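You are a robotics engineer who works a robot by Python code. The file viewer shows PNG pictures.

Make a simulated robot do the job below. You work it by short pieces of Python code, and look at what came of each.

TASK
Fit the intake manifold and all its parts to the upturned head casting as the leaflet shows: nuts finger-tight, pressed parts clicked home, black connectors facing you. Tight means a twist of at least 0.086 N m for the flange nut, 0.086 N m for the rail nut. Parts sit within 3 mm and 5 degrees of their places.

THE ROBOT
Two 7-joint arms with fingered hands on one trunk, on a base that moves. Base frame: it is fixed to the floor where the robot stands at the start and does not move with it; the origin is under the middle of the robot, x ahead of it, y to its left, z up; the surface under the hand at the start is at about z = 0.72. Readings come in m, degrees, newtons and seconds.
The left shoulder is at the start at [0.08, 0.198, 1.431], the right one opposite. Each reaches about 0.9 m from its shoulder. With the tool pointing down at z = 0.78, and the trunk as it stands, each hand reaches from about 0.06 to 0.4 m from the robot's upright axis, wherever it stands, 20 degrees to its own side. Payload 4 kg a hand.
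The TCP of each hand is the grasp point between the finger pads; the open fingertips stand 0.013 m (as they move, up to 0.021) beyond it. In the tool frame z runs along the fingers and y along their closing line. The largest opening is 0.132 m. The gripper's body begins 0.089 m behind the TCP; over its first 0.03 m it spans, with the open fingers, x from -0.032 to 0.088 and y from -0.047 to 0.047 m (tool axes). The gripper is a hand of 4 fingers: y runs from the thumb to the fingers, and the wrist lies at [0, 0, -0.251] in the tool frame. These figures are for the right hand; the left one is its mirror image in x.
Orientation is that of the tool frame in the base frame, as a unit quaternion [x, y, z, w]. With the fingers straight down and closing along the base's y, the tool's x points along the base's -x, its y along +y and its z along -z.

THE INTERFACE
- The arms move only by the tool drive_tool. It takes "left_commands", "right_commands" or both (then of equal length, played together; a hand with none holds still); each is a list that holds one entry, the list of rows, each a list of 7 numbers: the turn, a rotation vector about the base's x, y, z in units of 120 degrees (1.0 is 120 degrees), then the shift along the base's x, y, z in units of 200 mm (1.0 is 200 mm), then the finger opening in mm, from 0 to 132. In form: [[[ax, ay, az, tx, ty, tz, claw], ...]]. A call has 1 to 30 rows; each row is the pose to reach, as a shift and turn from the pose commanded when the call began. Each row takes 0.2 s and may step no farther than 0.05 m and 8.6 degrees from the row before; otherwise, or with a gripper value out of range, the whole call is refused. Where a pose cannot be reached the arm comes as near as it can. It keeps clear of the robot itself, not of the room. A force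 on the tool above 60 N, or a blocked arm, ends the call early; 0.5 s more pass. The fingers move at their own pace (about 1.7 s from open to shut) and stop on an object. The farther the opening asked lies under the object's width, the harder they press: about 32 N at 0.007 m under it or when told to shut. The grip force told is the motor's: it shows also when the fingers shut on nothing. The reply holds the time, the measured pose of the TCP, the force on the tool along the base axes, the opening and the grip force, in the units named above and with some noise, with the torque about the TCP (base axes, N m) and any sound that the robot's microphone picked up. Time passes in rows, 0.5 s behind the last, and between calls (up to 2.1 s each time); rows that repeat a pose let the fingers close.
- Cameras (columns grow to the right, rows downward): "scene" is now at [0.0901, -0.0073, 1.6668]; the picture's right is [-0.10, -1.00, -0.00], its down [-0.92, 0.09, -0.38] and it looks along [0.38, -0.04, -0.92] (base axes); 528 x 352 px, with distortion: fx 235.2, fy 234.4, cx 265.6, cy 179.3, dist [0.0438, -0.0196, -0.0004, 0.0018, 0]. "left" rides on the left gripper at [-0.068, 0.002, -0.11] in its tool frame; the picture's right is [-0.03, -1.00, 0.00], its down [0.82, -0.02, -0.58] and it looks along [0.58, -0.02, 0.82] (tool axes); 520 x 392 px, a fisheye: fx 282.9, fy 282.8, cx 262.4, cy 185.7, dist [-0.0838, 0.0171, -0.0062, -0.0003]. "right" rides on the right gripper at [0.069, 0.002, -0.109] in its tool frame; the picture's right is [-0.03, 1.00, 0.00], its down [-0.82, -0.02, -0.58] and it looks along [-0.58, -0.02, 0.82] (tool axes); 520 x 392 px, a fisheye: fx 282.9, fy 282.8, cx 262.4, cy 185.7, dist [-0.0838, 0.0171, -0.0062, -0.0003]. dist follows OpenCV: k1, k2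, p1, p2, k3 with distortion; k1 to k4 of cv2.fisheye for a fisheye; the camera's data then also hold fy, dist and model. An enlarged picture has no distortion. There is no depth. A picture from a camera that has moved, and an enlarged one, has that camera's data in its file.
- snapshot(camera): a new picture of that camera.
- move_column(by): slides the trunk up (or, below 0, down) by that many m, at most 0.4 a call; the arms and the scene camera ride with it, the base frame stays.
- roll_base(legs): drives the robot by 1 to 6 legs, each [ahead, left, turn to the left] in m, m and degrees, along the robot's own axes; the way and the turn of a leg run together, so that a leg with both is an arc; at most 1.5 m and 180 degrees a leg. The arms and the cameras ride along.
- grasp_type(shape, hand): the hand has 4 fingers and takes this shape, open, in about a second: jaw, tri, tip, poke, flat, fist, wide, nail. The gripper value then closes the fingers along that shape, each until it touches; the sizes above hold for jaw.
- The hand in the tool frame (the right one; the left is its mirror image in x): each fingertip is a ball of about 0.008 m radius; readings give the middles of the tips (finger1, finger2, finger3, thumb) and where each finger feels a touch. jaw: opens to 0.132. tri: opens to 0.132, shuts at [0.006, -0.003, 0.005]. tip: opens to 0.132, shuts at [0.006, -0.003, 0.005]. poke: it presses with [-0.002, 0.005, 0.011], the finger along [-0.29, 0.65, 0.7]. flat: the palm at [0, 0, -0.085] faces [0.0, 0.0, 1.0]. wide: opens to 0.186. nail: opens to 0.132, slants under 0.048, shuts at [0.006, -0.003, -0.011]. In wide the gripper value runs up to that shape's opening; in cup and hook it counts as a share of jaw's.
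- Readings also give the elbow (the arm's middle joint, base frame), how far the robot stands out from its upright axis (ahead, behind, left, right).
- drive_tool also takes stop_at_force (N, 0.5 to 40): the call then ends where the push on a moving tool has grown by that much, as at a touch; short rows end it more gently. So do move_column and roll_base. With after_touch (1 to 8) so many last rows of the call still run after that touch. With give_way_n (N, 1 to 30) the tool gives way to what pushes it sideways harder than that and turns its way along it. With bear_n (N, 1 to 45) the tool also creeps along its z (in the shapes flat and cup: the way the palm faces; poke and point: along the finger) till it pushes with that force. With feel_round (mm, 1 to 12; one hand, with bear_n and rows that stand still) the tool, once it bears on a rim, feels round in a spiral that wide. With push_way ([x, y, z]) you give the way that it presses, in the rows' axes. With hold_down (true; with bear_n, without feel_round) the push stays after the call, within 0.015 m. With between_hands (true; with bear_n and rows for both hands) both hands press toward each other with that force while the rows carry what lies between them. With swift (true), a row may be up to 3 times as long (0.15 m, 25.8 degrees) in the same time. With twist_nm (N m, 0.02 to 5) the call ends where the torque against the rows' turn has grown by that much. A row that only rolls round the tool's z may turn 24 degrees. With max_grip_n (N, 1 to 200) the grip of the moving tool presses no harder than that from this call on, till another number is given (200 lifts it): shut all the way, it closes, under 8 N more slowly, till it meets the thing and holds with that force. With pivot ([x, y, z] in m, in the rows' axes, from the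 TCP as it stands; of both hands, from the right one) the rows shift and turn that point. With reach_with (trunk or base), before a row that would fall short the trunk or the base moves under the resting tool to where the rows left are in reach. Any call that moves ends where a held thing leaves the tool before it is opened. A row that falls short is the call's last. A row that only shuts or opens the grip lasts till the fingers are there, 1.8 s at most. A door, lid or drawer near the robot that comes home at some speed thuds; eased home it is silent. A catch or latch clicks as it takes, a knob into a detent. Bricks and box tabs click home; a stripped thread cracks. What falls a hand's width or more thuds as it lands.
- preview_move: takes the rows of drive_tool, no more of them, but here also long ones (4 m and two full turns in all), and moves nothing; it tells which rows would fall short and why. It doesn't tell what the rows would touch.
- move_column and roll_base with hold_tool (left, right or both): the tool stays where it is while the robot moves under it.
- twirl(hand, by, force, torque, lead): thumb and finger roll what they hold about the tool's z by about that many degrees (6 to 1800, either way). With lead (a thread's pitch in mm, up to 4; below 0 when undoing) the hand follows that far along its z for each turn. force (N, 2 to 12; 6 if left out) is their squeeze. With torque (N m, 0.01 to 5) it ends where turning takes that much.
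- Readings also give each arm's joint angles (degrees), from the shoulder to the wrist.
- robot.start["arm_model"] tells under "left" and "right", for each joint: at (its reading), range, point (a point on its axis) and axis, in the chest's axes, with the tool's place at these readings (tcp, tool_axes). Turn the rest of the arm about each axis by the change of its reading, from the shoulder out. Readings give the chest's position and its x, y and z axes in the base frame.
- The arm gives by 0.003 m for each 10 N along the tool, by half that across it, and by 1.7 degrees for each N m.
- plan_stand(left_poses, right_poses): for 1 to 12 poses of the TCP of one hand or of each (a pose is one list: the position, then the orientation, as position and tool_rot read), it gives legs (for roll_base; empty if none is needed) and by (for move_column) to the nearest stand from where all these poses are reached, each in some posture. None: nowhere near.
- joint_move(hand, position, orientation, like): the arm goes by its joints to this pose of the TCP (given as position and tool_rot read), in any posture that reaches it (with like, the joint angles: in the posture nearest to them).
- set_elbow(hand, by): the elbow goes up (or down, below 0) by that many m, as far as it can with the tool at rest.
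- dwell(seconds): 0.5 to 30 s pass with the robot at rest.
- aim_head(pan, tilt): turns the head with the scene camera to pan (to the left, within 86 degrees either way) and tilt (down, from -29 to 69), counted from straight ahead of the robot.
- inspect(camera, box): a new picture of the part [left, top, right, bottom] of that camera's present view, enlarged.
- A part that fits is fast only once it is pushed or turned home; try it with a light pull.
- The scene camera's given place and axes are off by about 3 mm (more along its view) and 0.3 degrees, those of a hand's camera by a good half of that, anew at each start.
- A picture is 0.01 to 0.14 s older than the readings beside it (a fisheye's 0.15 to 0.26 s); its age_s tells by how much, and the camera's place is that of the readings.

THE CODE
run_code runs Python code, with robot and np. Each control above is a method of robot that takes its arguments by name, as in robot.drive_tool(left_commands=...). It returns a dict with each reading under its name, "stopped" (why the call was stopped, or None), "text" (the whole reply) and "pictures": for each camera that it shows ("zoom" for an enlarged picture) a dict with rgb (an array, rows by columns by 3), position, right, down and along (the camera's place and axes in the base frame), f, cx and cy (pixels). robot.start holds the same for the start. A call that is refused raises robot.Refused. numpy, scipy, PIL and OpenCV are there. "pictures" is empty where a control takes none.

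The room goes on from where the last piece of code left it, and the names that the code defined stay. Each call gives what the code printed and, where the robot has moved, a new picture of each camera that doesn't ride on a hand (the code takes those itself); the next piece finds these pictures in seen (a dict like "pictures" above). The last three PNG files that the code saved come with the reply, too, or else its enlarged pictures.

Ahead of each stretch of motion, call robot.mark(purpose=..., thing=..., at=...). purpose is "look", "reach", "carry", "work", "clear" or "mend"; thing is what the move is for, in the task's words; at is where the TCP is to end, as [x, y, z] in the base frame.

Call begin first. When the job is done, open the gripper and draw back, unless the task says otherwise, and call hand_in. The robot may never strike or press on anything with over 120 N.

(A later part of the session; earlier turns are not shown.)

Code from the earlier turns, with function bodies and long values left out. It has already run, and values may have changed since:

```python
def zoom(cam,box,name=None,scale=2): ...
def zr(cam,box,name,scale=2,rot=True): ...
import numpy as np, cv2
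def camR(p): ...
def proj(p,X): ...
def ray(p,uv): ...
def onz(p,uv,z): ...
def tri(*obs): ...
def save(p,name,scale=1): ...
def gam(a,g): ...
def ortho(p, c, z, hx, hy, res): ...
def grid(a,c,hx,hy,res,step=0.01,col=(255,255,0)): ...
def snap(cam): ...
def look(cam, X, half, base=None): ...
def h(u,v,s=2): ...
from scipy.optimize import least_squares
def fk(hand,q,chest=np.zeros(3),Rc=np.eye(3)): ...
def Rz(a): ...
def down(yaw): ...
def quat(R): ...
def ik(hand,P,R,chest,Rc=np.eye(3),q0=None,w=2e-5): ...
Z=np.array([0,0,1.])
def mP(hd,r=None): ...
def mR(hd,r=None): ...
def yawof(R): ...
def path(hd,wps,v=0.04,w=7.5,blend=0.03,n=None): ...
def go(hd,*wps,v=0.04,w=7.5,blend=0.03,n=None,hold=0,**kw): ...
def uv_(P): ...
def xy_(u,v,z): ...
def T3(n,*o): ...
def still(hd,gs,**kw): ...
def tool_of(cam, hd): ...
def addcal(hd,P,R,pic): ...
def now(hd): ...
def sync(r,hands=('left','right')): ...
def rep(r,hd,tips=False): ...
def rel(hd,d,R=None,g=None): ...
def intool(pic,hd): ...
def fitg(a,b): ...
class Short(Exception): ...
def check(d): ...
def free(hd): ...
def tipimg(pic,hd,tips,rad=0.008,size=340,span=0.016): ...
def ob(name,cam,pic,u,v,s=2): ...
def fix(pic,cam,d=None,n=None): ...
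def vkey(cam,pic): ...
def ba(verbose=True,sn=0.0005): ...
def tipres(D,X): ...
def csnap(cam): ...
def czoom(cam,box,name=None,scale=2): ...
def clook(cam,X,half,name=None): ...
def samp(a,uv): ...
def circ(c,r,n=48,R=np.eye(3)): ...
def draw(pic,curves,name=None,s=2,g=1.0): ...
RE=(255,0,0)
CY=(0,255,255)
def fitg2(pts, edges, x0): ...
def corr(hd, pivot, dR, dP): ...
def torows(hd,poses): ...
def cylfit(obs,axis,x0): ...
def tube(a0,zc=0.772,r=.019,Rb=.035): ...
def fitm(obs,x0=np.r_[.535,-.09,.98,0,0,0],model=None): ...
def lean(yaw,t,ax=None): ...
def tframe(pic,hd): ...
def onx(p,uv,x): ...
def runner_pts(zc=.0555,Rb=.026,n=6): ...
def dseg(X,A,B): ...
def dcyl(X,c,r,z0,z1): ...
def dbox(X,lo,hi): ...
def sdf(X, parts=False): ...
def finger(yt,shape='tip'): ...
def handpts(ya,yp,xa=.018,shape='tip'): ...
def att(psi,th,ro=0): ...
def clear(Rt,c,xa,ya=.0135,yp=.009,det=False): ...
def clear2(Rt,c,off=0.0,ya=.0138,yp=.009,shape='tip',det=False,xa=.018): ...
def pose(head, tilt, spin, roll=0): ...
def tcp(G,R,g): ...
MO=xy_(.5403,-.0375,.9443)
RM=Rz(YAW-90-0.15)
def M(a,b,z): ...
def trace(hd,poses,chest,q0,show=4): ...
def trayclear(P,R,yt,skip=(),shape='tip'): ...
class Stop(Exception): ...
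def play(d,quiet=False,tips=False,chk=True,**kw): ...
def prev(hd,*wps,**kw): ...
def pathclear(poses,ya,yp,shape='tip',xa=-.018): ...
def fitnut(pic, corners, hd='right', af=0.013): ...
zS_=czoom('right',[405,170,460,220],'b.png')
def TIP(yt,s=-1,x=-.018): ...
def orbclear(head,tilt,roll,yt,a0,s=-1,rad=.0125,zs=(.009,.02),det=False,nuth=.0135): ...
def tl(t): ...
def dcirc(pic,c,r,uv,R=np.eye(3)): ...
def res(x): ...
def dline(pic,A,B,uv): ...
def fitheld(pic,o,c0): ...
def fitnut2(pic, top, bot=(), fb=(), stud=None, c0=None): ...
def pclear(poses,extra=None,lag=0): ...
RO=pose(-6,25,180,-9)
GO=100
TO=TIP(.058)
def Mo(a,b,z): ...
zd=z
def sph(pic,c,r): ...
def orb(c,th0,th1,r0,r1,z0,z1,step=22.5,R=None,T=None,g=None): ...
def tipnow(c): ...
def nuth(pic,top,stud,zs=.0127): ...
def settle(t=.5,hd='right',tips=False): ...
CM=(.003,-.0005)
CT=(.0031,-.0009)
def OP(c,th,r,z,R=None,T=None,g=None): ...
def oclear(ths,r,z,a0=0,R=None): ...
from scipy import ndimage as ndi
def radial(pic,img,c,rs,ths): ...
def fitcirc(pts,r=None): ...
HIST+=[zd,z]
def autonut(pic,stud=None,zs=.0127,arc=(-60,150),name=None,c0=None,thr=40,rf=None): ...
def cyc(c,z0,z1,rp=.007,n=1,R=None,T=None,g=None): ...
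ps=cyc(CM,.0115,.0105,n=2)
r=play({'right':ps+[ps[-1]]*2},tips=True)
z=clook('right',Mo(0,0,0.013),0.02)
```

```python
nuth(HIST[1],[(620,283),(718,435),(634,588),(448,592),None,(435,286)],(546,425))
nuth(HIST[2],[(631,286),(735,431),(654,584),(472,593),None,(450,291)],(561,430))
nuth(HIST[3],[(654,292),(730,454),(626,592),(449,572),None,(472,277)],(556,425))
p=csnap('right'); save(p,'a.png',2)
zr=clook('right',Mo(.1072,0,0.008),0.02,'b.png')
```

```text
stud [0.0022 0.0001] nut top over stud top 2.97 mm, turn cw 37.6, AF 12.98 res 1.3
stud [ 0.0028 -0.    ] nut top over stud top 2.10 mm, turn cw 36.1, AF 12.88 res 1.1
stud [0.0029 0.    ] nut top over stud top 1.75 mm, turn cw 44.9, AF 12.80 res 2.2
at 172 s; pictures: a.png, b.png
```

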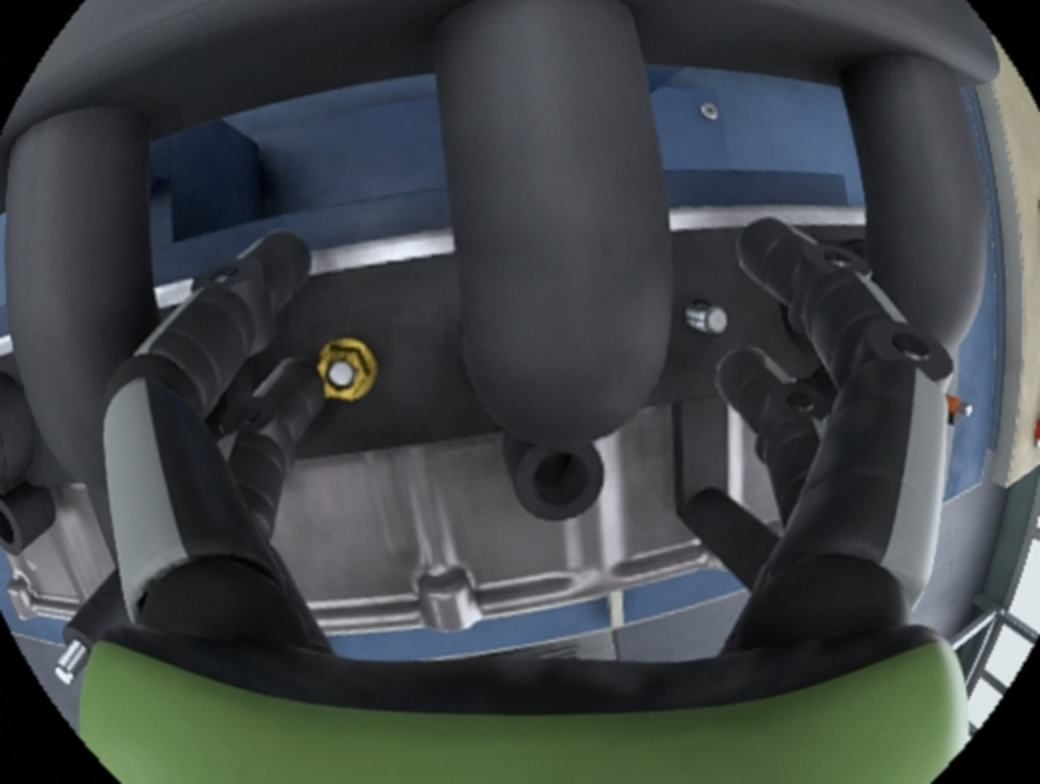

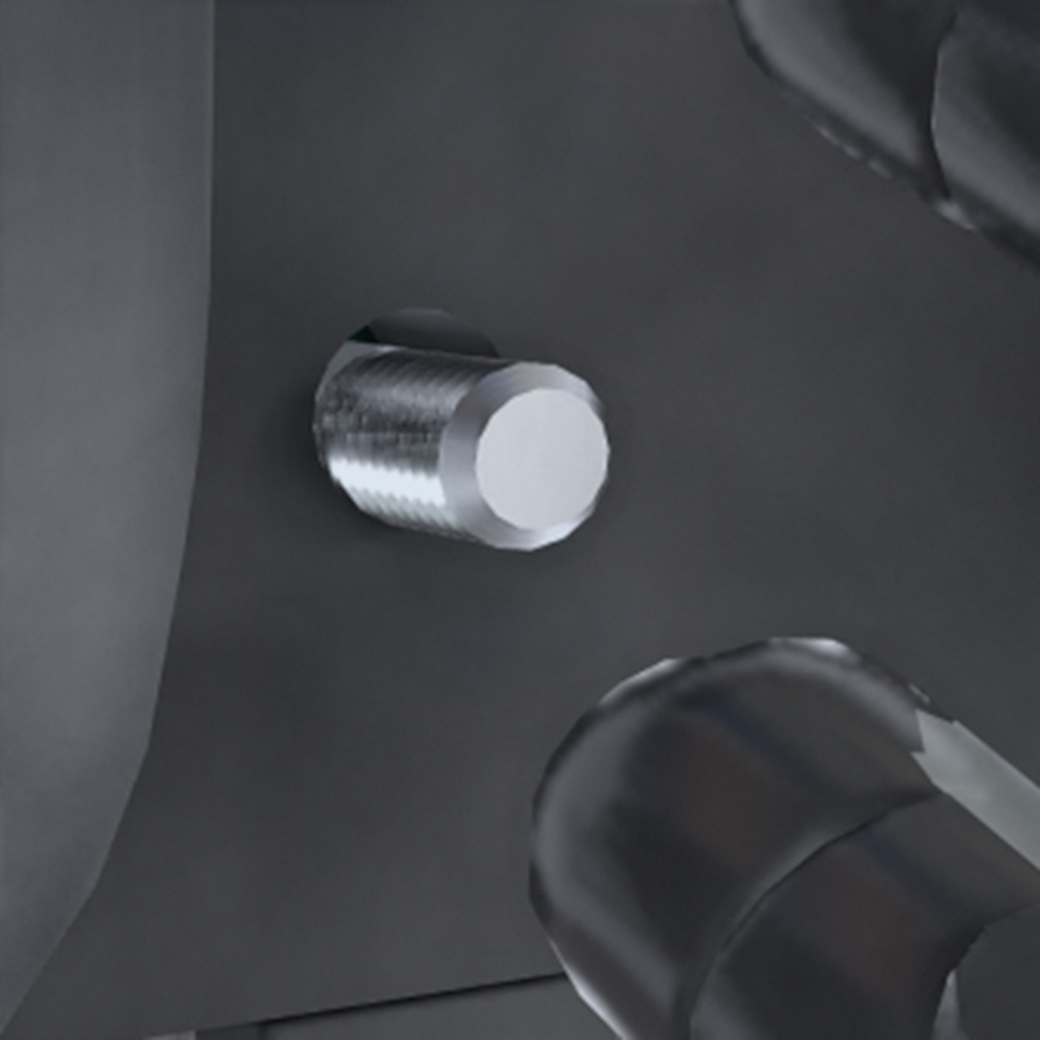

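```python
def nutang(pic,S,ztop,show=False):
    # turn of the hexagon, mod 60, from the dark side faces and edges
    a=pic['rgb'].astype(np.float32); g=cv2.GaussianBlur(a[...,0]+a[...,1],(0,0),1.); gold=(a[...,0]+a[...,1])/2-a[...,2]
    gx=cv2.Sobel(g,cv2.CV_32F,1,0); gy=cv2.Sobel(g,cv2.CV_32F,0,1); m=ndi.binary_erosion(gold>20,iterations=3)
    yy,xx=np.nonzero(m); c=proj(pic,np.r_[S[:2],ztop]); J=np.c_[proj(pic,np.r_[S[:2],ztop]+RM[:,0]*.001)-c,proj(pic,np.r_[S[:2],ztop]+RM[:,1]*.001)-c]
    q=np.linalg.solve(J,np.c_[xx-c[0],yy-c[1]].T).T; rr=np.hypot(*q.T); k=(rr>5.6)&(rr<8)
    G=np.c_[gx[yy,xx],gy[yy,xx]][k]@J; w=np.hypot(*G.T)**2; th=np.arctan2(G[:,0],G[:,1])
    return (np.degrees(np.angle((w*np.exp(6j*th)).sum()))/6+30)%60
SM=M(.0028,0,.0127)
print([round(nutang(q,SM,MO[2]+.0145),1) for q in HIST])
tiles=[]
for th,rr in ((-75,.007),(-58,.007),(-40,.0075),(-15,.009),(15,.0125),(50,.0155)):
    q=OP(CM,th,rr,.0105); r=play({'right':[q]},quiet=True,chk=False); tipnow(CT)
    z=clook('right',Mo(0,0,0.013),0.02); print('   ',r['right_fingertips'][2],r.get('right_touch',[0]*4)[2],'nut %.1f'%nutang(z,SM,MO[2]+.0145)); tiles.append(z['rgb'])
save(np.vstack([np.hstack(tiles[:3]),np.hstack(tiles[3:])]),'a.png')
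```

```text
[np.float64(4.6), np.float64(37.1), np.float64(36.0), np.float64(44.6)]
tip th -91 r 11.8 z 11.5 | F rad 5.5 tang(cw) -1.8 up -0.6
    [-0.0175, -0.0597, 0.0049] [-0.0176, -0.0555, 0.0057] nut 45.6
tip th -81 r 13.4 z 11.7 | F rad 7.8 tang(cw) -2.2 up -1.0
    [-0.0175, -0.0597, 0.0049] [-0.0195, -0.0546, 0.006] nut 56.3
tip th -61 r 12.9 z 11.0 | F rad 7.7 tang(cw) -3.9 up -0.6
    [-0.0175, -0.0597, 0.0049] [-0.0202, -0.0556, 0.0047] nut 17.8
tip th 10 r 11.0 z 12.8 | F rad 7.9 tang(cw) -5.2 up 2.5
    [-0.0179, -0.0534, 0.005] [-0.0232, -0.0536, 0.0051] nut 30.0
tip th 10 r 13.6 z 13.5 | F rad 3.0 tang(cw) 3.2 up 2.2
    [-0.0182, -0.0595, 0.0043] [-0.0256, -0.0641, 0.004] nut 48.9
tip th 30 r 12.2 z 11.6 | F rad 3.1 tang(cw) -3.9 up 3.1
    [-0.0177, -0.0621, 0.0038] [-0.024, -0.0641, 0.002] nut 9.2
at 177 s; pictures: scene, a.png
```

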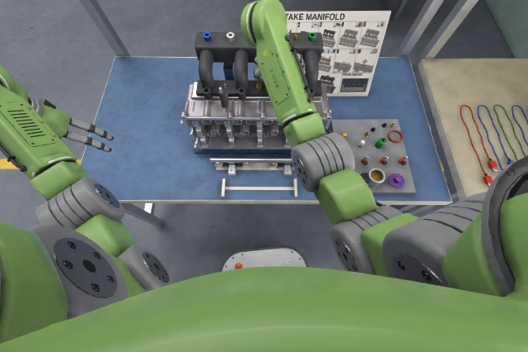

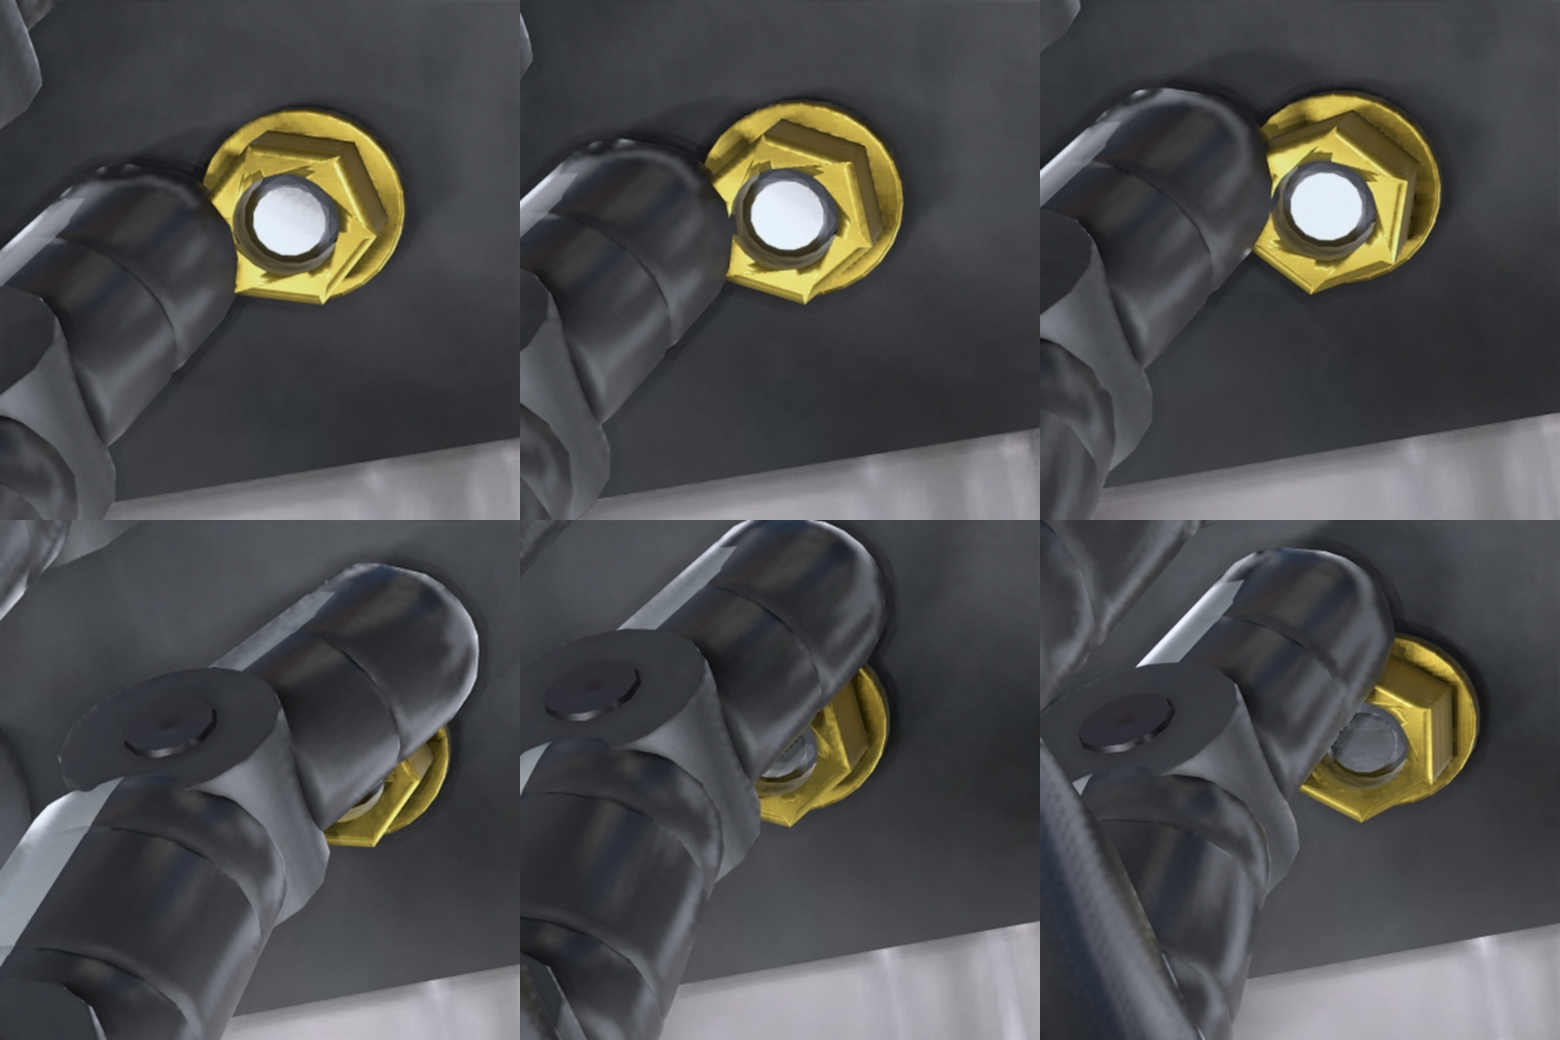

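```python
zs_=zS_ if 'raw' in zS_ else fix(zS_,'right')
D=[(zr,(542,459),[(420,308),(450,313),(480,328),(497,355),(385,315),(350,340),(330,365),(314,420),(322,458),(347,493)]),(zs_,(471,463),[(272,455),(300,449),(358,604),(378,598)])]
def res(x):
    out=[]
    for pic,st,pts in D:
        S=onz(pic,h(*st),MO[2]+.0127)
        for uv in pts: out.append(np.linalg.norm((onz(pic,h(*uv),S[2]-x[2])-S)[:2]-(RM@np.r_[x[:2],0])[:2])-x[3])
    return np.array(out)*1e3
s=least_squares(res,[0,0,.012,.005],x_scale=.001); print(s.x*1e3,np.round(s.fun,2), np.sqrt(np.diag(np.linalg.inv(s.jac.T@s.jac)))*1e3*.1)
for pic,st,_ in D: print((onz(pic,h(*st),MO[2]+.0127)-MO)@RM,(pic['position']-MO)@RM)
```

```text
[ 1.2354  0.883  14.1454  4.6334] [ 0.01  0.05  0.19  0.05 -0.01 -0.1  -0.04  0.1   0.1   0.11 -0.12 -0.11 -0.17 -0.06] [0.0945 0.0394 0.2097 0.0309]
[ 0.1101 -0.      0.0127] [0.0332 0.0225 0.1598]
[ 0.1088 -0.0023  0.0127] [-0.0014 -0.0498  0.1642]
at 177 s; pictures: none, as the robot has not moved
```

```python
def AB(a,b,z,c=None,R=None,T=None,g=None):
    c=CM if c is None else c; R=RO if R is None else R; T=TO if T is None else T
    return (M(c[0]+a,c[1]+b,z)-R@T,R,GO if g is None else g)
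def info(r,c=CT):
    P,R=now('right'); f=lambda q:np.round(((P+R@np.array(q)-MO)@RM-np.r_[c,0])*1e3,1)
    t=(r.get('right_touch') or [None]*4); F=np.array(r.get('right_mean force') or r['right_force'])@RM
    print('nom',f(TO),'tip',f(r['right_fingertips'][2]),'touch',None if t[2] is None else f(t[2]),'F',np.round(F,1),'gf',r['right_gripper_force'],'other touch' if any(t[i] is not None for i in (0,1,3)) else '')
ps=[AB(.012,.013,.017),AB(.008,.010,.027),AB(-.004,-.003,.029),AB(-.014,-.009,.023),AB(-.015,-.009,.013),AB(-.010,-.005,.0105),AB(-.006,-.003,.0105)]
print(pclear(ps)); tiles=[]
r=play({'right':ps+[ps[-1]]*2},quiet=True); info(r); z=clook('right',Mo(0,0,0.013),0.016); tiles.append(z['rgb']); print('  nut %.1f'%nutang(z,SM,MO[2]+.0145)); autonut(z)
for a in (-.002,.002):
    q=AB(a,-.002,.0105); r=play({'right':[q]*3},quiet=True,chk=False,stop_at_force=25); info(r); z=clook('right',Mo(0,0,0.013),0.016); tiles.append(z['rgb']); print('  nut %.1f'%nutang(z,SM,MO[2]+.0145))
save(np.hstack(tiles),'a.png')
```

```text
(2.5, (5, 'flange', 12))
nom [-8.7 -4.3 11.9] tip [-13.   -4.2  12.4] touch [-7.7 -3.6 10.7] F [-3.5 -1.1 -0.3] gf 0.1 
  nut 50.0
stud [ 0.0019 -0.0012] r 3.08 e 0.060 | flange rim z 5.40 mm r 8.80 e 0.038
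nom [-6.7 -4.2 10.1] tip [-12.1  -3.1  10.3] touch [-6.4 -2.9 10.7] F [-8.  -2.7 -0.8] gf 0.0 
  nut 48.2
nom [-4.3 -9.6 11.3] tip [-3.9 -9.7 10.2] touch [-3.7 -4.5  8.8] F [-11.8 -10.1  -0.2] gf 0.0 
  nut 58.4
at 182 s; pictures: scene, a.png
```

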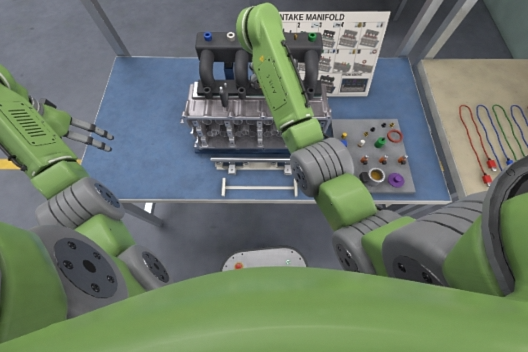

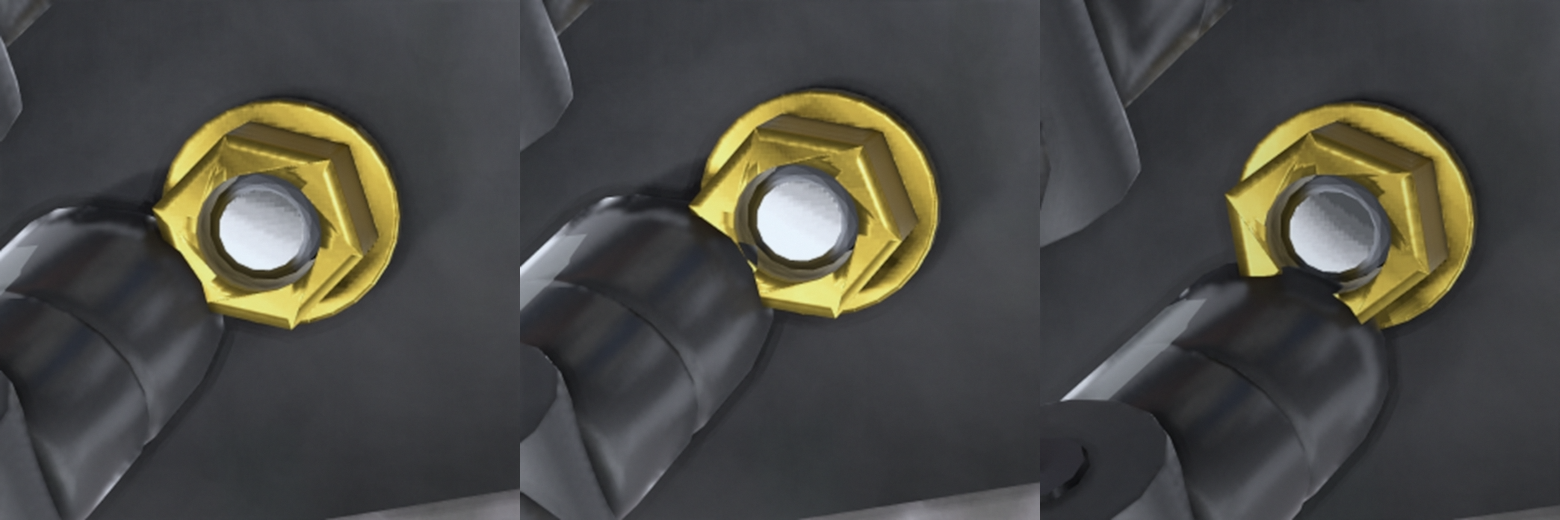

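```python
ps=[OP(CM,205,.005,.010),OP(CM,235,.006,.0098)]+orb(CM,235,235+395,.006,.006,.0098,.009,step=22)
print(len(ps))
r=play({'right':ps+[ps[-1]]*2},quiet=True,stop_at_force=30); info(r); z=clook('right',Mo(0,0,0.013),0.018); HIST.append(z); print('  nut %.1f'%nutang(z,SM,MO[2]+.0135)); autonut(z,name='a.png')
```

```text
20
nom [ 3.2 -4.5  8.1] tip [14.5 -4.6  8.8] touch [ 6.4 -2.1 10.2] F [ 14.6 -14.    2.2] gf 0.0 
  nut 42.0
stud [-0.0016 -0.0025] r 3.16 e 0.281 | flange rim z 6.48 mm r 8.53 e 2.392
at 187 s; pictures: scene, a.png
```

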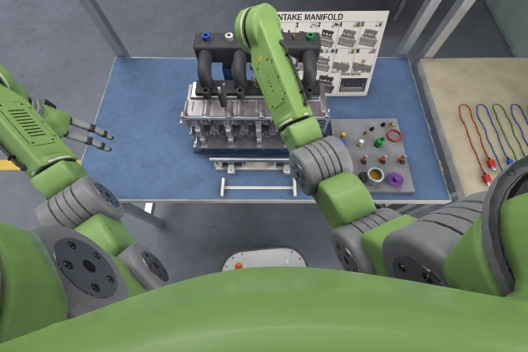

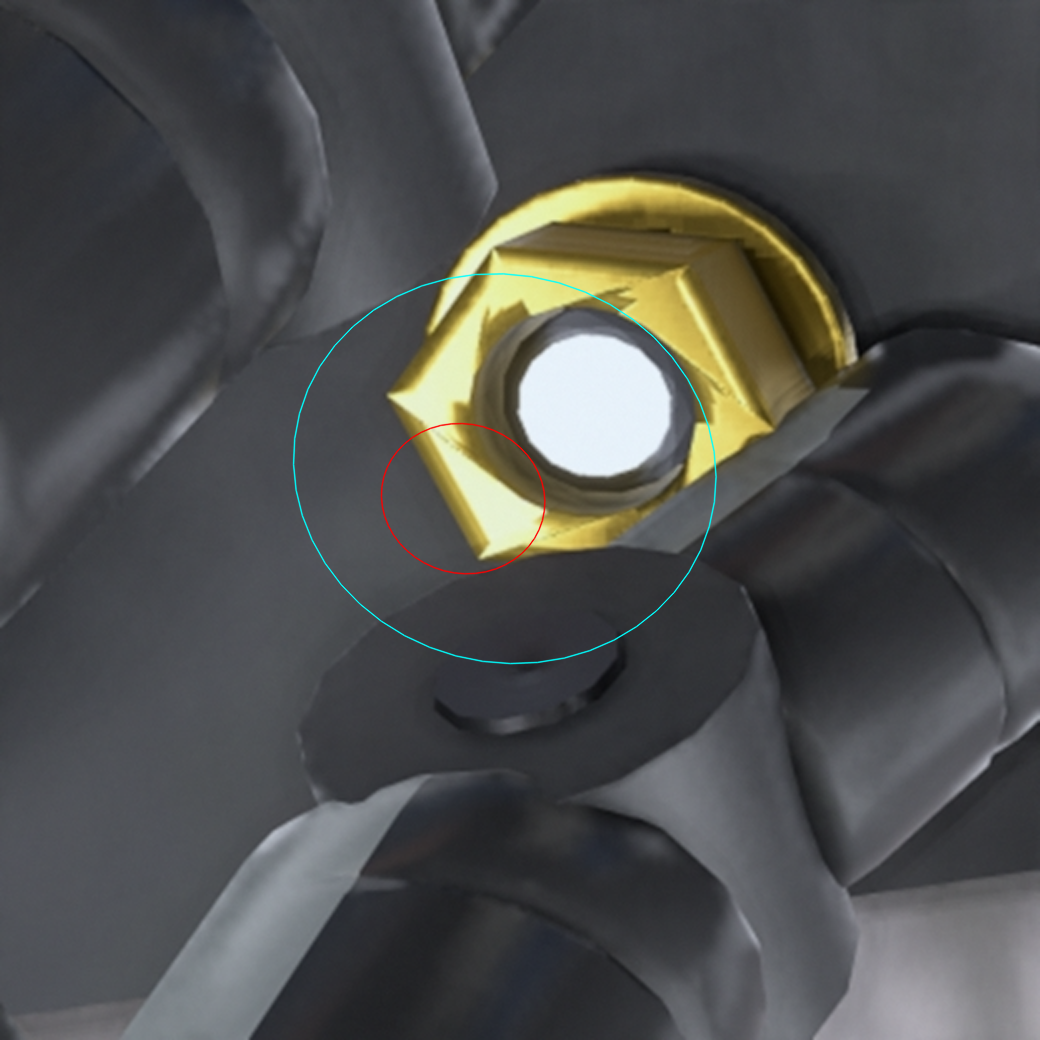

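```python
nuth(z,[(691,266),(775,433),None,(483,560),(387,396),(495,250)],(595,405))
ps=[AB(-.001,-.005,.0095),AB(.003,-.012,.0105),AB(.001,-.0175,.011),AB(-.006,-.017,.011),AB(-.012,-.013,.0105)]
r=play({'right':ps+[ps[-1]]*2},quiet=True); info(r); z=clook('right',Mo(0,0,0.013),0.018); HIST.append(z); print('  nut %.1f'%nutang(z,SM,MO[2]+.0135)); autonut(z,name='a.png')
```

```text
stud [0.0042 0.0007] nut top over stud top 1.78 mm, turn cw 42.9, AF 12.85 res 1.9
nom [-13.2 -12.4  11.3] tip [-11.3 -12.6  10.9] touch None F [-0.1  0.  -0.4] gf 0.0 
  nut 16.5
stud [0.0025 0.0008] r 2.97 e 0.012 | flange rim z 4.91 mm r 8.72 e 0.022
at 189 s; pictures: scene, a.png
```

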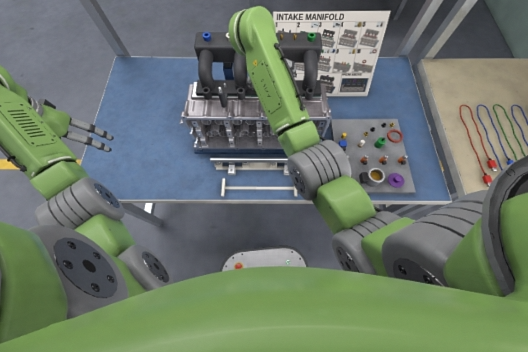

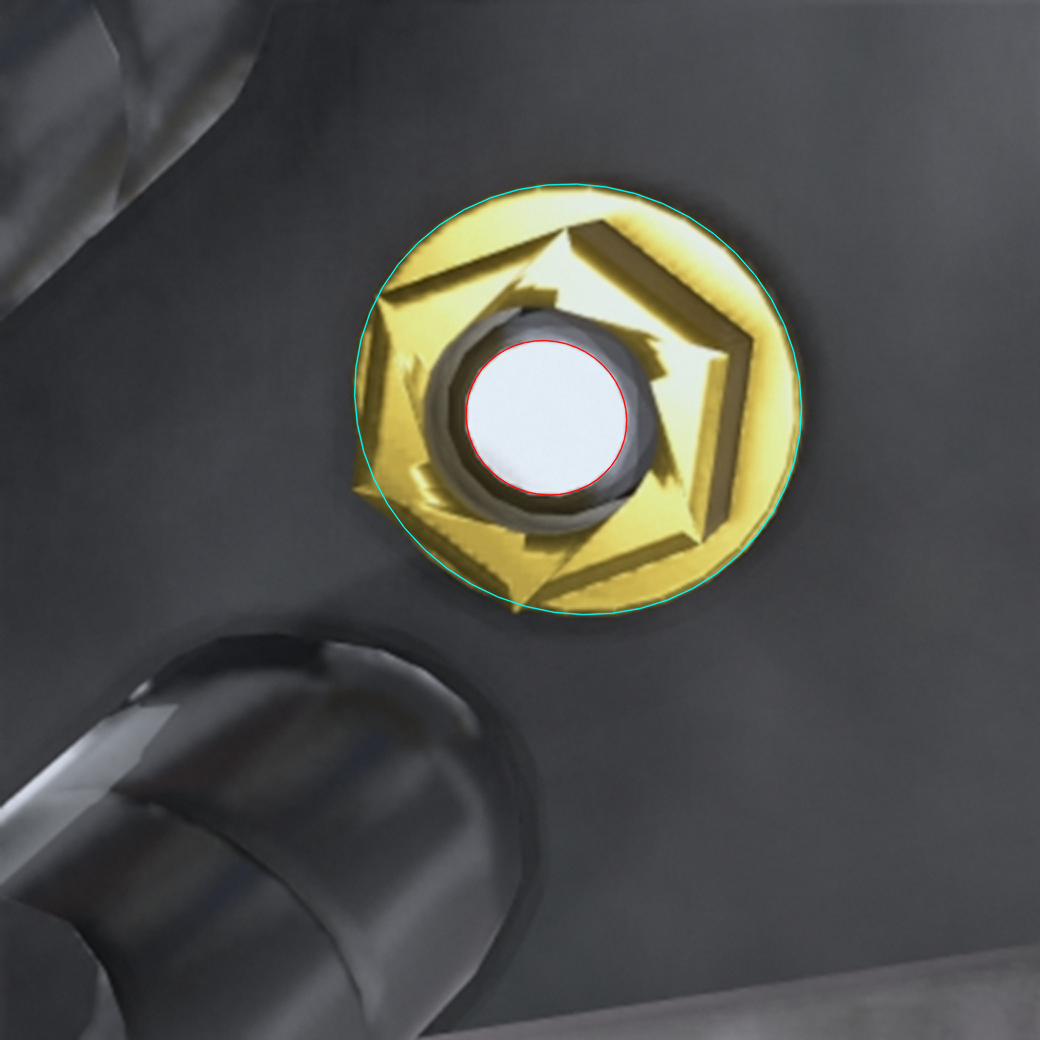

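```python
def cyc(c,z0,z1,n=1,rp=.006,R=None,T=None,g=None):
    L=[(225,.0095),(250,rp+.0005),(278,rp),(306,rp),(334,rp),(2,rp),(30,rp+.0005),(60,rp+.0005),(90,rp),(125,rp+.001),(160,.0125),(183,.016),(205,.0155),(220,.014)]*n
    return [OP(c,th,r,z0+(z1-z0)*(i+1)/len(L),R,T,g) for i,(th,r) in enumerate(L)]
ps=cyc(CM,.0095,.0088,2)
r=play({'right':ps+[ps[-1]]*2},quiet=True); info(r); z=clook('right',Mo(0,0,0.013),0.018); HIST.append(z); print('  nut %.1f'%nutang(z,SM,MO[2]+.0125)); autonut(z,name='a.png')
```

```text
nom [ -9.1 -10.5   9.6] tip [ -9.1 -10.1  10. ] touch [-6.6 -8.4  4.3] F [-0.1 -0.2  0.4] gf 0.1 
  nut 22.7
stud [0.0028 0.0001] r 2.99 e 0.013 | flange rim z 5.20 mm r 8.77 e 0.029
at 195 s; pictures: scene, a.png
```

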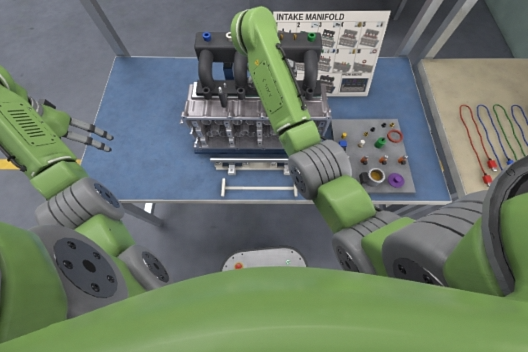

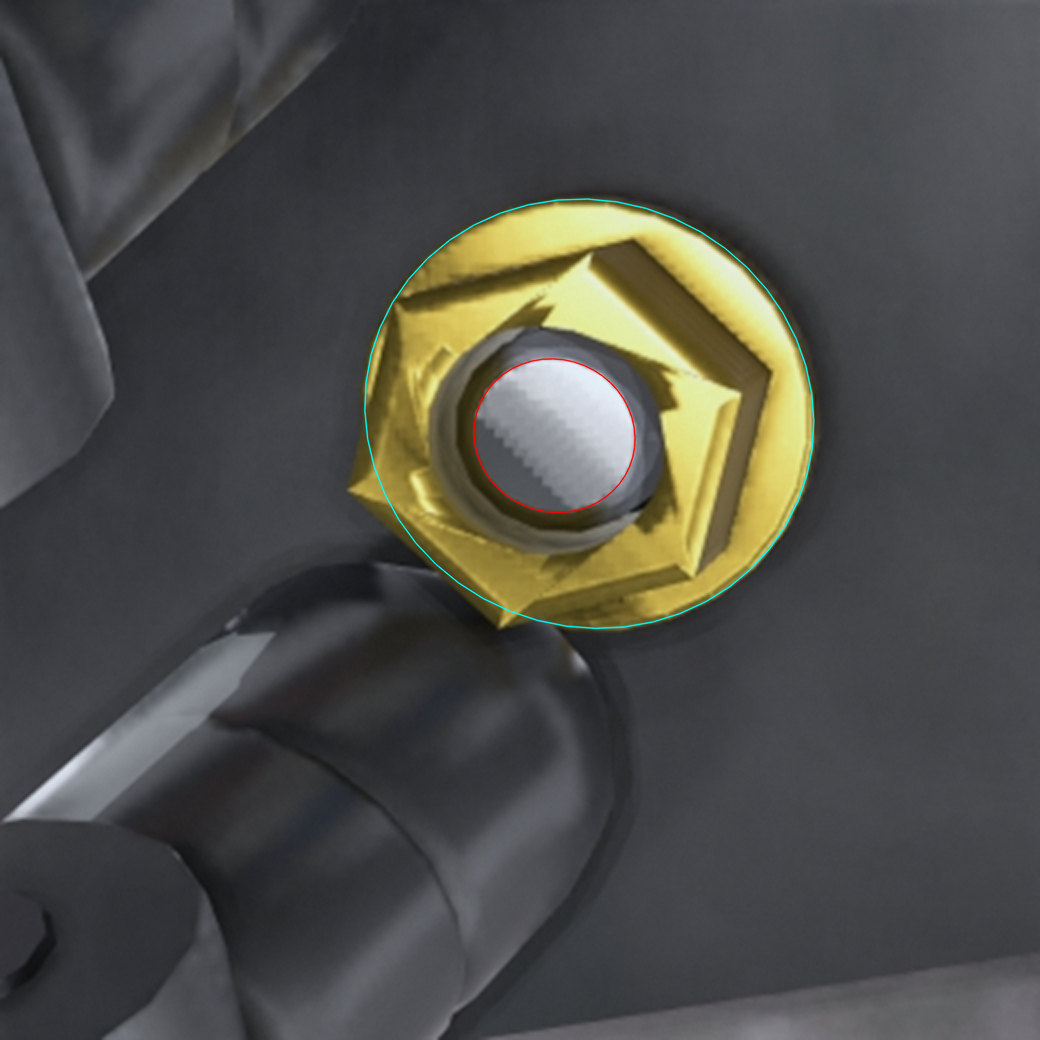

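```python
def info(r,c=CT):
    P,R=now('right'); f=lambda q:np.round(((P+R@np.array(q)-MO)@RM-np.r_[c,0])*1e3,1)
    t=(r.get('right_touch') or [None]*4); F=np.array(r.get('right_mean force') or r['right_force'])@RM; tq=''
    if t[2] is not None:
        q=f(t[2]); tq='th %.0f r %.1f tq(cw) %.3f'%(np.degrees(np.arctan2(q[0],q[1])),np.hypot(*q[:2]),(q[0]*F[1]-q[1]*F[0])/1e3)
    print('nom',f(TO),'tip',f(r['right_fingertips'][2]),'touch',None if t[2] is None else f(t[2]),'F',np.round(F,1),tq,'other touch' if any(t[i] is not None for i in (0,1,3)) else '')
tiles=[]
for seq in (((228,.010),(245,.0065)),((270,.006),),((295,.006),),((320,.006),)):
    ps=[OP(CM,th,rr,.012) for th,rr in seq]; r=play({'right':ps+[ps[-1]]*2},quiet=True,chk=False); info(r)
    z=clook('right',Mo(0,0,0.013),0.016); tiles.append(z['rgb']); print('  nut %.1f'%nutang(z,SM,MO[2]+.014))
save(np.vstack([np.hstack(tiles[:2]),np.hstack(tiles[2:])]),'a.png')
```

```text
nom [-9.5 -5.5 12.9] tip [-13.4  -4.6  11.9] touch [-8.2 -1.4 11.9] F [-2.8 -3.6 -0.2] th -100 r 8.3 tq(cw) 0.025 
  nut 24.0
nom [-9.9 -3.4 12.8] tip [-11.4  -3.5  12.6] touch [-6.9 -2.1 12.8] F [-5.4 -3.8 -1. ] th -107 r 7.2 tq(cw) 0.015 
  nut 39.6
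nom [-9.4  1.9 12.7] tip [-12.3   2.6  12.3] touch [-7.2  0.9 12.6] F [-7.5 -1.8  0. ] th -83 r 7.3 tq(cw) 0.020 
  nut 2.3
nom [-9.7  4.  12.5] tip [-10.8   4.4  12.2] touch [-6.9  1.  12.5] F [-10.    0.2  -1.1] th -82 r 7.0 tq(cw) 0.009 
  nut 16.9
at 199 s; pictures: scene, a.png
```

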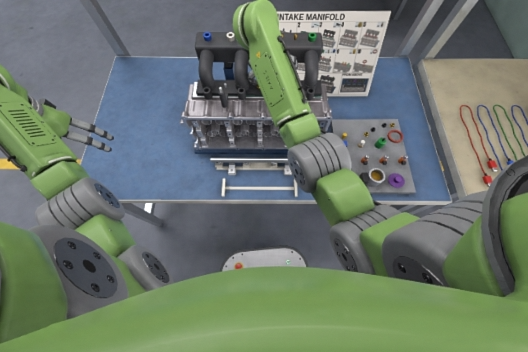

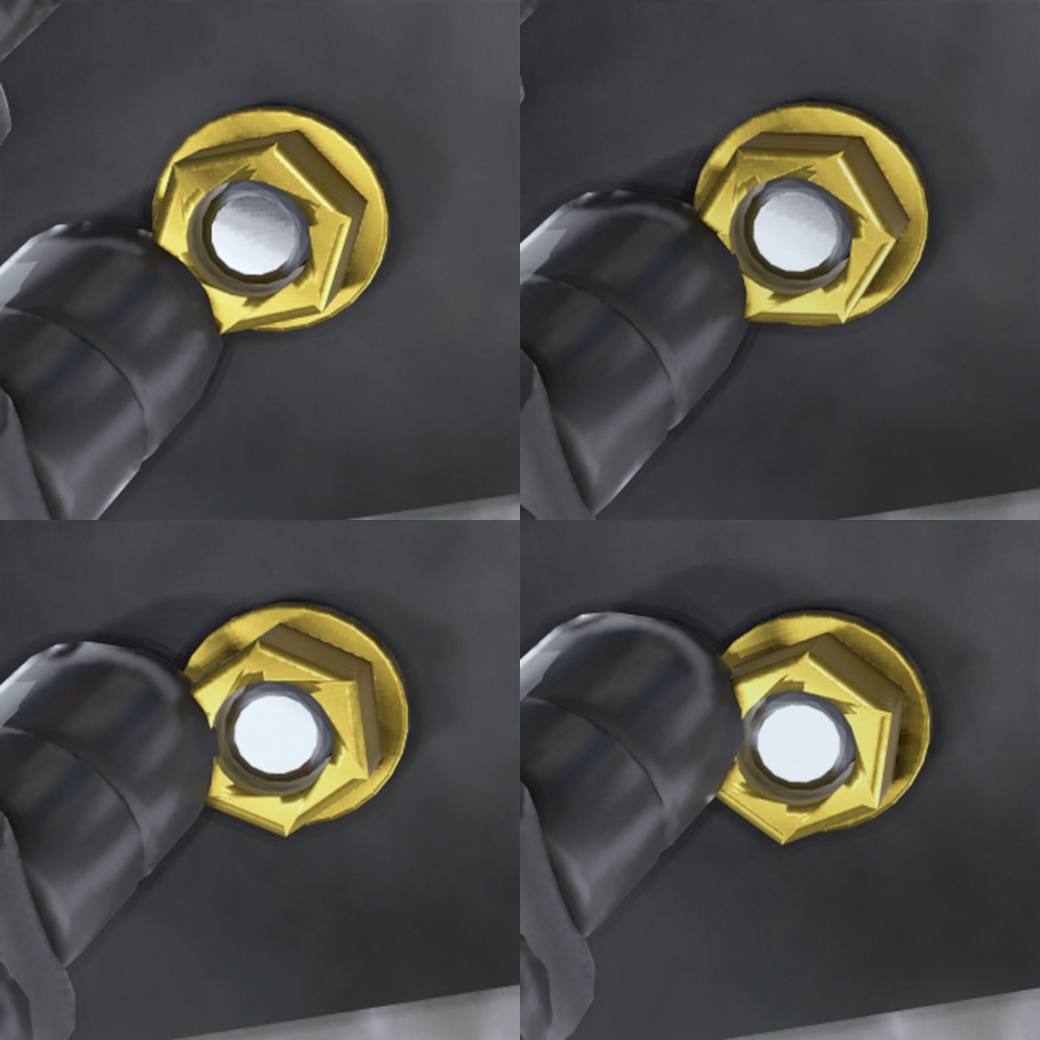

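```python
LOOP=[(-6,-6),(-5.5,0),(-5.5,5.5),(-4.5,10.5),(1,12.5),(7,11.5),(12,5),(12,-3),(8,-11.5),(1,-16.5),(-6,-16),(-9.5,-13)]
def loop(z0,z1,n=1,start=0,c=None,R=None,T=None,g=None,L=None):
    L=((L or LOOP)*n)[start:]; return [AB(a/1e3,b/1e3,z0+(z1-z0)*(i+1)/len(L),c,R,T,g) for i,(a,b) in enumerate(L)]
ps=loop(.012,.012,2,start=3); print(pclear(ps))
r=play({'right':ps+[ps[-1]]*2},quiet=True); info(r); z=clook('right',Mo(0,0,0.013),0.018); HIST.append(z); print('  nut %.1f'%nutang(z,SM,MO[2]+.0125)); autonut(z,name='a.png')
```

```text
(4.0, (0, 'flange', 12))
nom [ -9.6 -14.8  12.1] tip [ -9.9 -15.6  12.1] touch None F [0.2 0.2 0.2]  
  nut 24.5
stud [ 0.003  -0.0009] r 2.97 e 0.012 | flange rim z 4.63 mm r 8.72 e 0.029
at 204 s; pictures: scene, a.png
```

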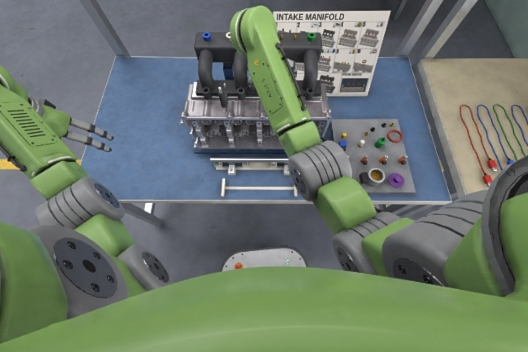

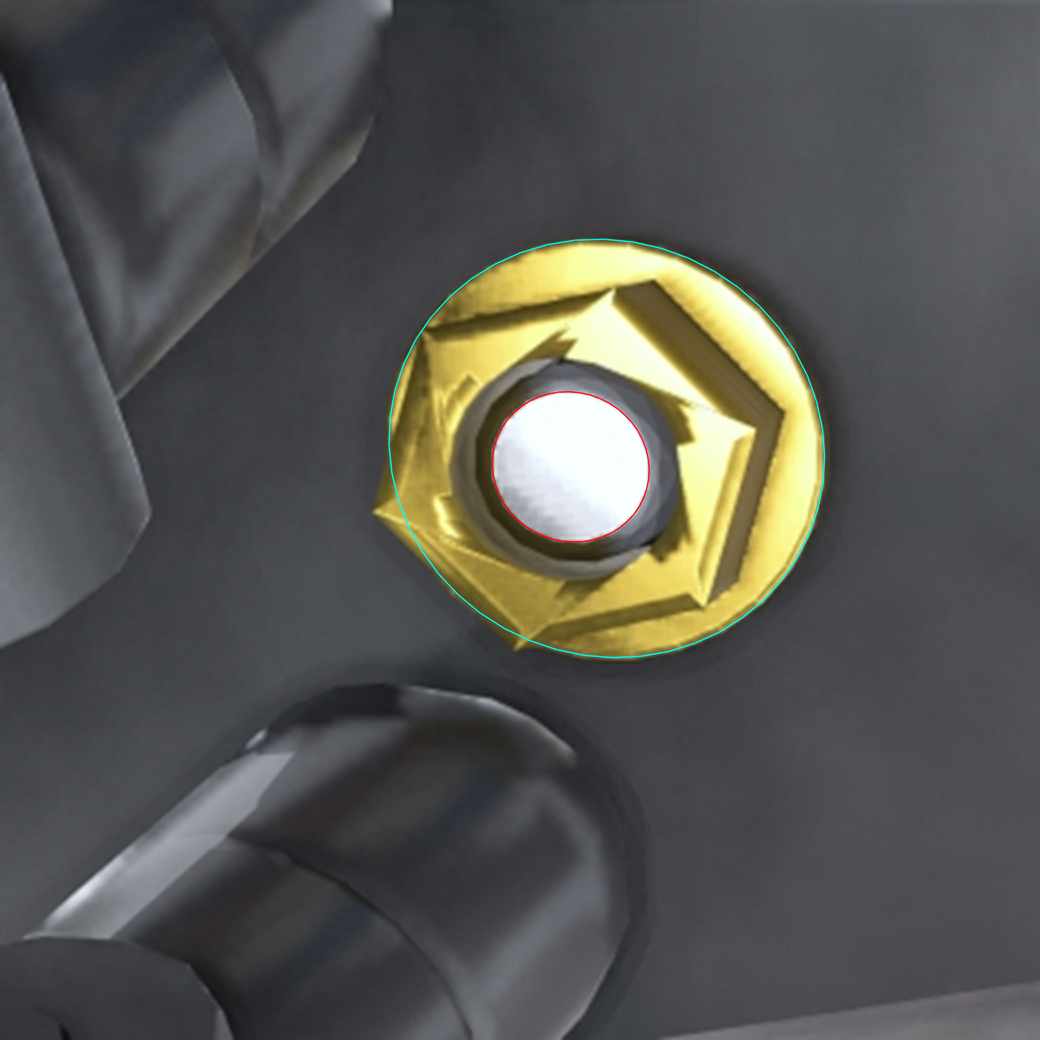

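```python
tiles=[]; last=24.5; tot=0
for seq in (((-8,-9),(-5.5,-4.5)),((-4,-1),),((-3,2),),((-1.5,4.5),),((.5,6.5),),((3,7.5),),((6,7.5),),((9,6),),((10.5,2),)):
    ps=[AB(a/1e3,b/1e3,.0115) for a,b in seq]; r=play({'right':ps},quiet=True,chk=False); print(seq[-1],end=' '); info(r)
    z=clook('right',Mo(0,0,0.013),0.016); tiles.append(cv2.resize(z['rgb'],(400,400),interpolation=cv2.INTER_AREA)); print('  nut %.1f'%nutang(z,SM,MO[2]+.0135))
save(np.vstack([np.hstack(tiles[i:i+3]) for i in (0,3,6)]),'a.png')
```

```text
(-5.5, -4.5) nom [-8.2 -5.8 11.7] tip [-12.   -5.2  11.3] touch [-6.4 -2.6 10.9] F [-1.1 -3.2 -0.1] th -112 r 6.9 tq(cw) 0.018 
  nut 23.6
(-4, -1) nom [-8.  -2.4 12.3] tip [-13.1  -2.8  12.9] touch [-7.8 -1.2 12.4] F [-5.1 -4.7 -0.4] th -99 r 7.9 tq(cw) 0.031 
  nut 34.8
(-3, 2) nom [-8.  -0.8 11.2] tip [-12.5  -1.   11.8] touch [-6.9 -1.  11.3] F [-8.1 -3.9 -0.3] th -98 r 7.0 tq(cw) 0.019 
  nut 53.5
(-1.5, 4.5) nom [-8.7  3.8 12.7] tip [-13.2   3.6  13.3] touch [-7.6  2.  12.8] F [-11.4   0.5   0.1] th -75 r 7.9 tq(cw) 0.019 
  nut 9.8
(0.5, 6.5) nom [ 2.1  8.1 13.7] tip [13.1  7.  15.3] touch [ 6.   4.2 11.1] F [7.2 1.3 3.1] th 55 r 7.3 tq(cw) -0.022 
  nut 12.7
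(3, 7.5) nom [ 5.5 11.6 15.1] tip [ 7.6 11.7 14. ] touch [ 3.9  5.5 12. ] F [10.2  6.9  5.3] th 35 r 6.7 tq(cw) -0.029 
  nut 0.3
(6, 7.5) nom [-0.9  7.1 12.5] tip [-11.9   7.1  12.1] touch [-6.5  4.9 11. ] F [-6.8  2.2 -0.5] th -53 r 8.1 tq(cw) 0.018 
  nut 23.2
(9, 6) nom [ 7.1  4.2 11.8] tip [15.4  3.6 12. ] touch [ 5.8 -0.7 11.3] F [2.6 0.3 1.1] th 97 r 5.8 tq(cw) 0.003 
  nut 36.7
(10.5, 2) nom [11.4  1.9 14.3] tip [15.6  1.6 14.1] touch [ 6.7 -0.1 12.1] F [3.9 2.  1. ] th 91 r 6.7 tq(cw) 0.014 
  nut 50.9
at 212 s; pictures: scene, a.png
```

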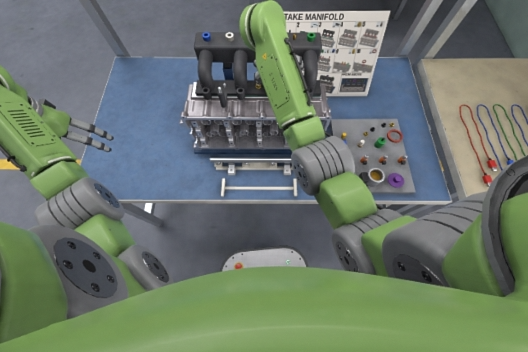

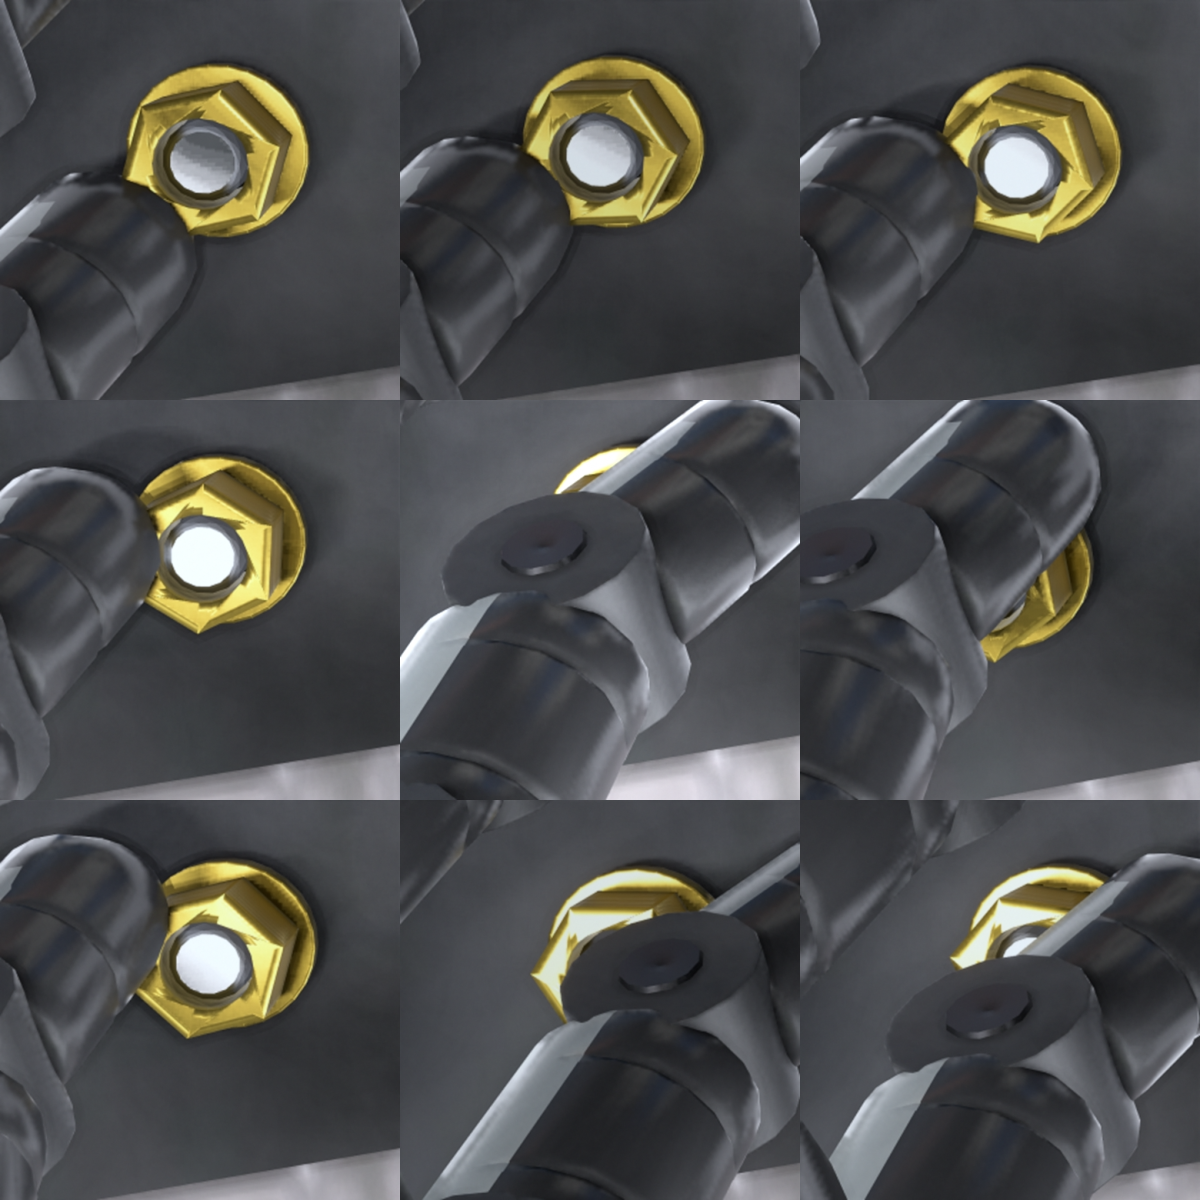

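```python
LOOP=[(-6,-7),(-2.5,-2.5),(-.5,1.5),(.5,6),(1,12),(4,18),(10,15),(13,6),(12,-5),(8,-13),(1,-17.5),(-6,-16.5),(-9.5,-13)]
def meas(r,zt=.0125,name='a.png',a0=0,c=None):
    info(r,c or CT); z=clook('right',Mo(a0,0,0.013),0.018); HIST.append(z); print('  nut %.1f'%nutang(z,SM+RM[:,0]*a0,MO[2]+zt),end=' '); return autonut(z,name=name)
ps=loop(.0115,.0115,1,start=8)
r=play({'right':ps+[ps[-1]]*1},quiet=True); meas(r,name=None)
ps=loop(.0115,.011,2); print(pclear(ps))
r=play({'right':ps+[ps[-1]]*1},quiet=True); meas(r)
```

```text
nom [ -8.2 -13.2  11.4] tip [ -9.4 -13.3  11.2] touch None F [ 0.1  0.2 -0.1]  
  nut 33.2 stud [ 0.0056 -0.0002] r 2.96 e 0.021 | flange rim z 4.07 mm r 8.70 e 0.022
(3.0, (25, 'flange', 12))
nom [ -9.8 -13.   10.2] tip [-10.2 -12.4   9.6] touch None F [ 0.  -0.2  0.2]  
  nut 18.9 stud [0.0012 0.0007] r 2.94 e 0.017 | flange rim z 3.37 mm r 8.68 e 0.032
at 220 s; pictures: scene, a.png
```

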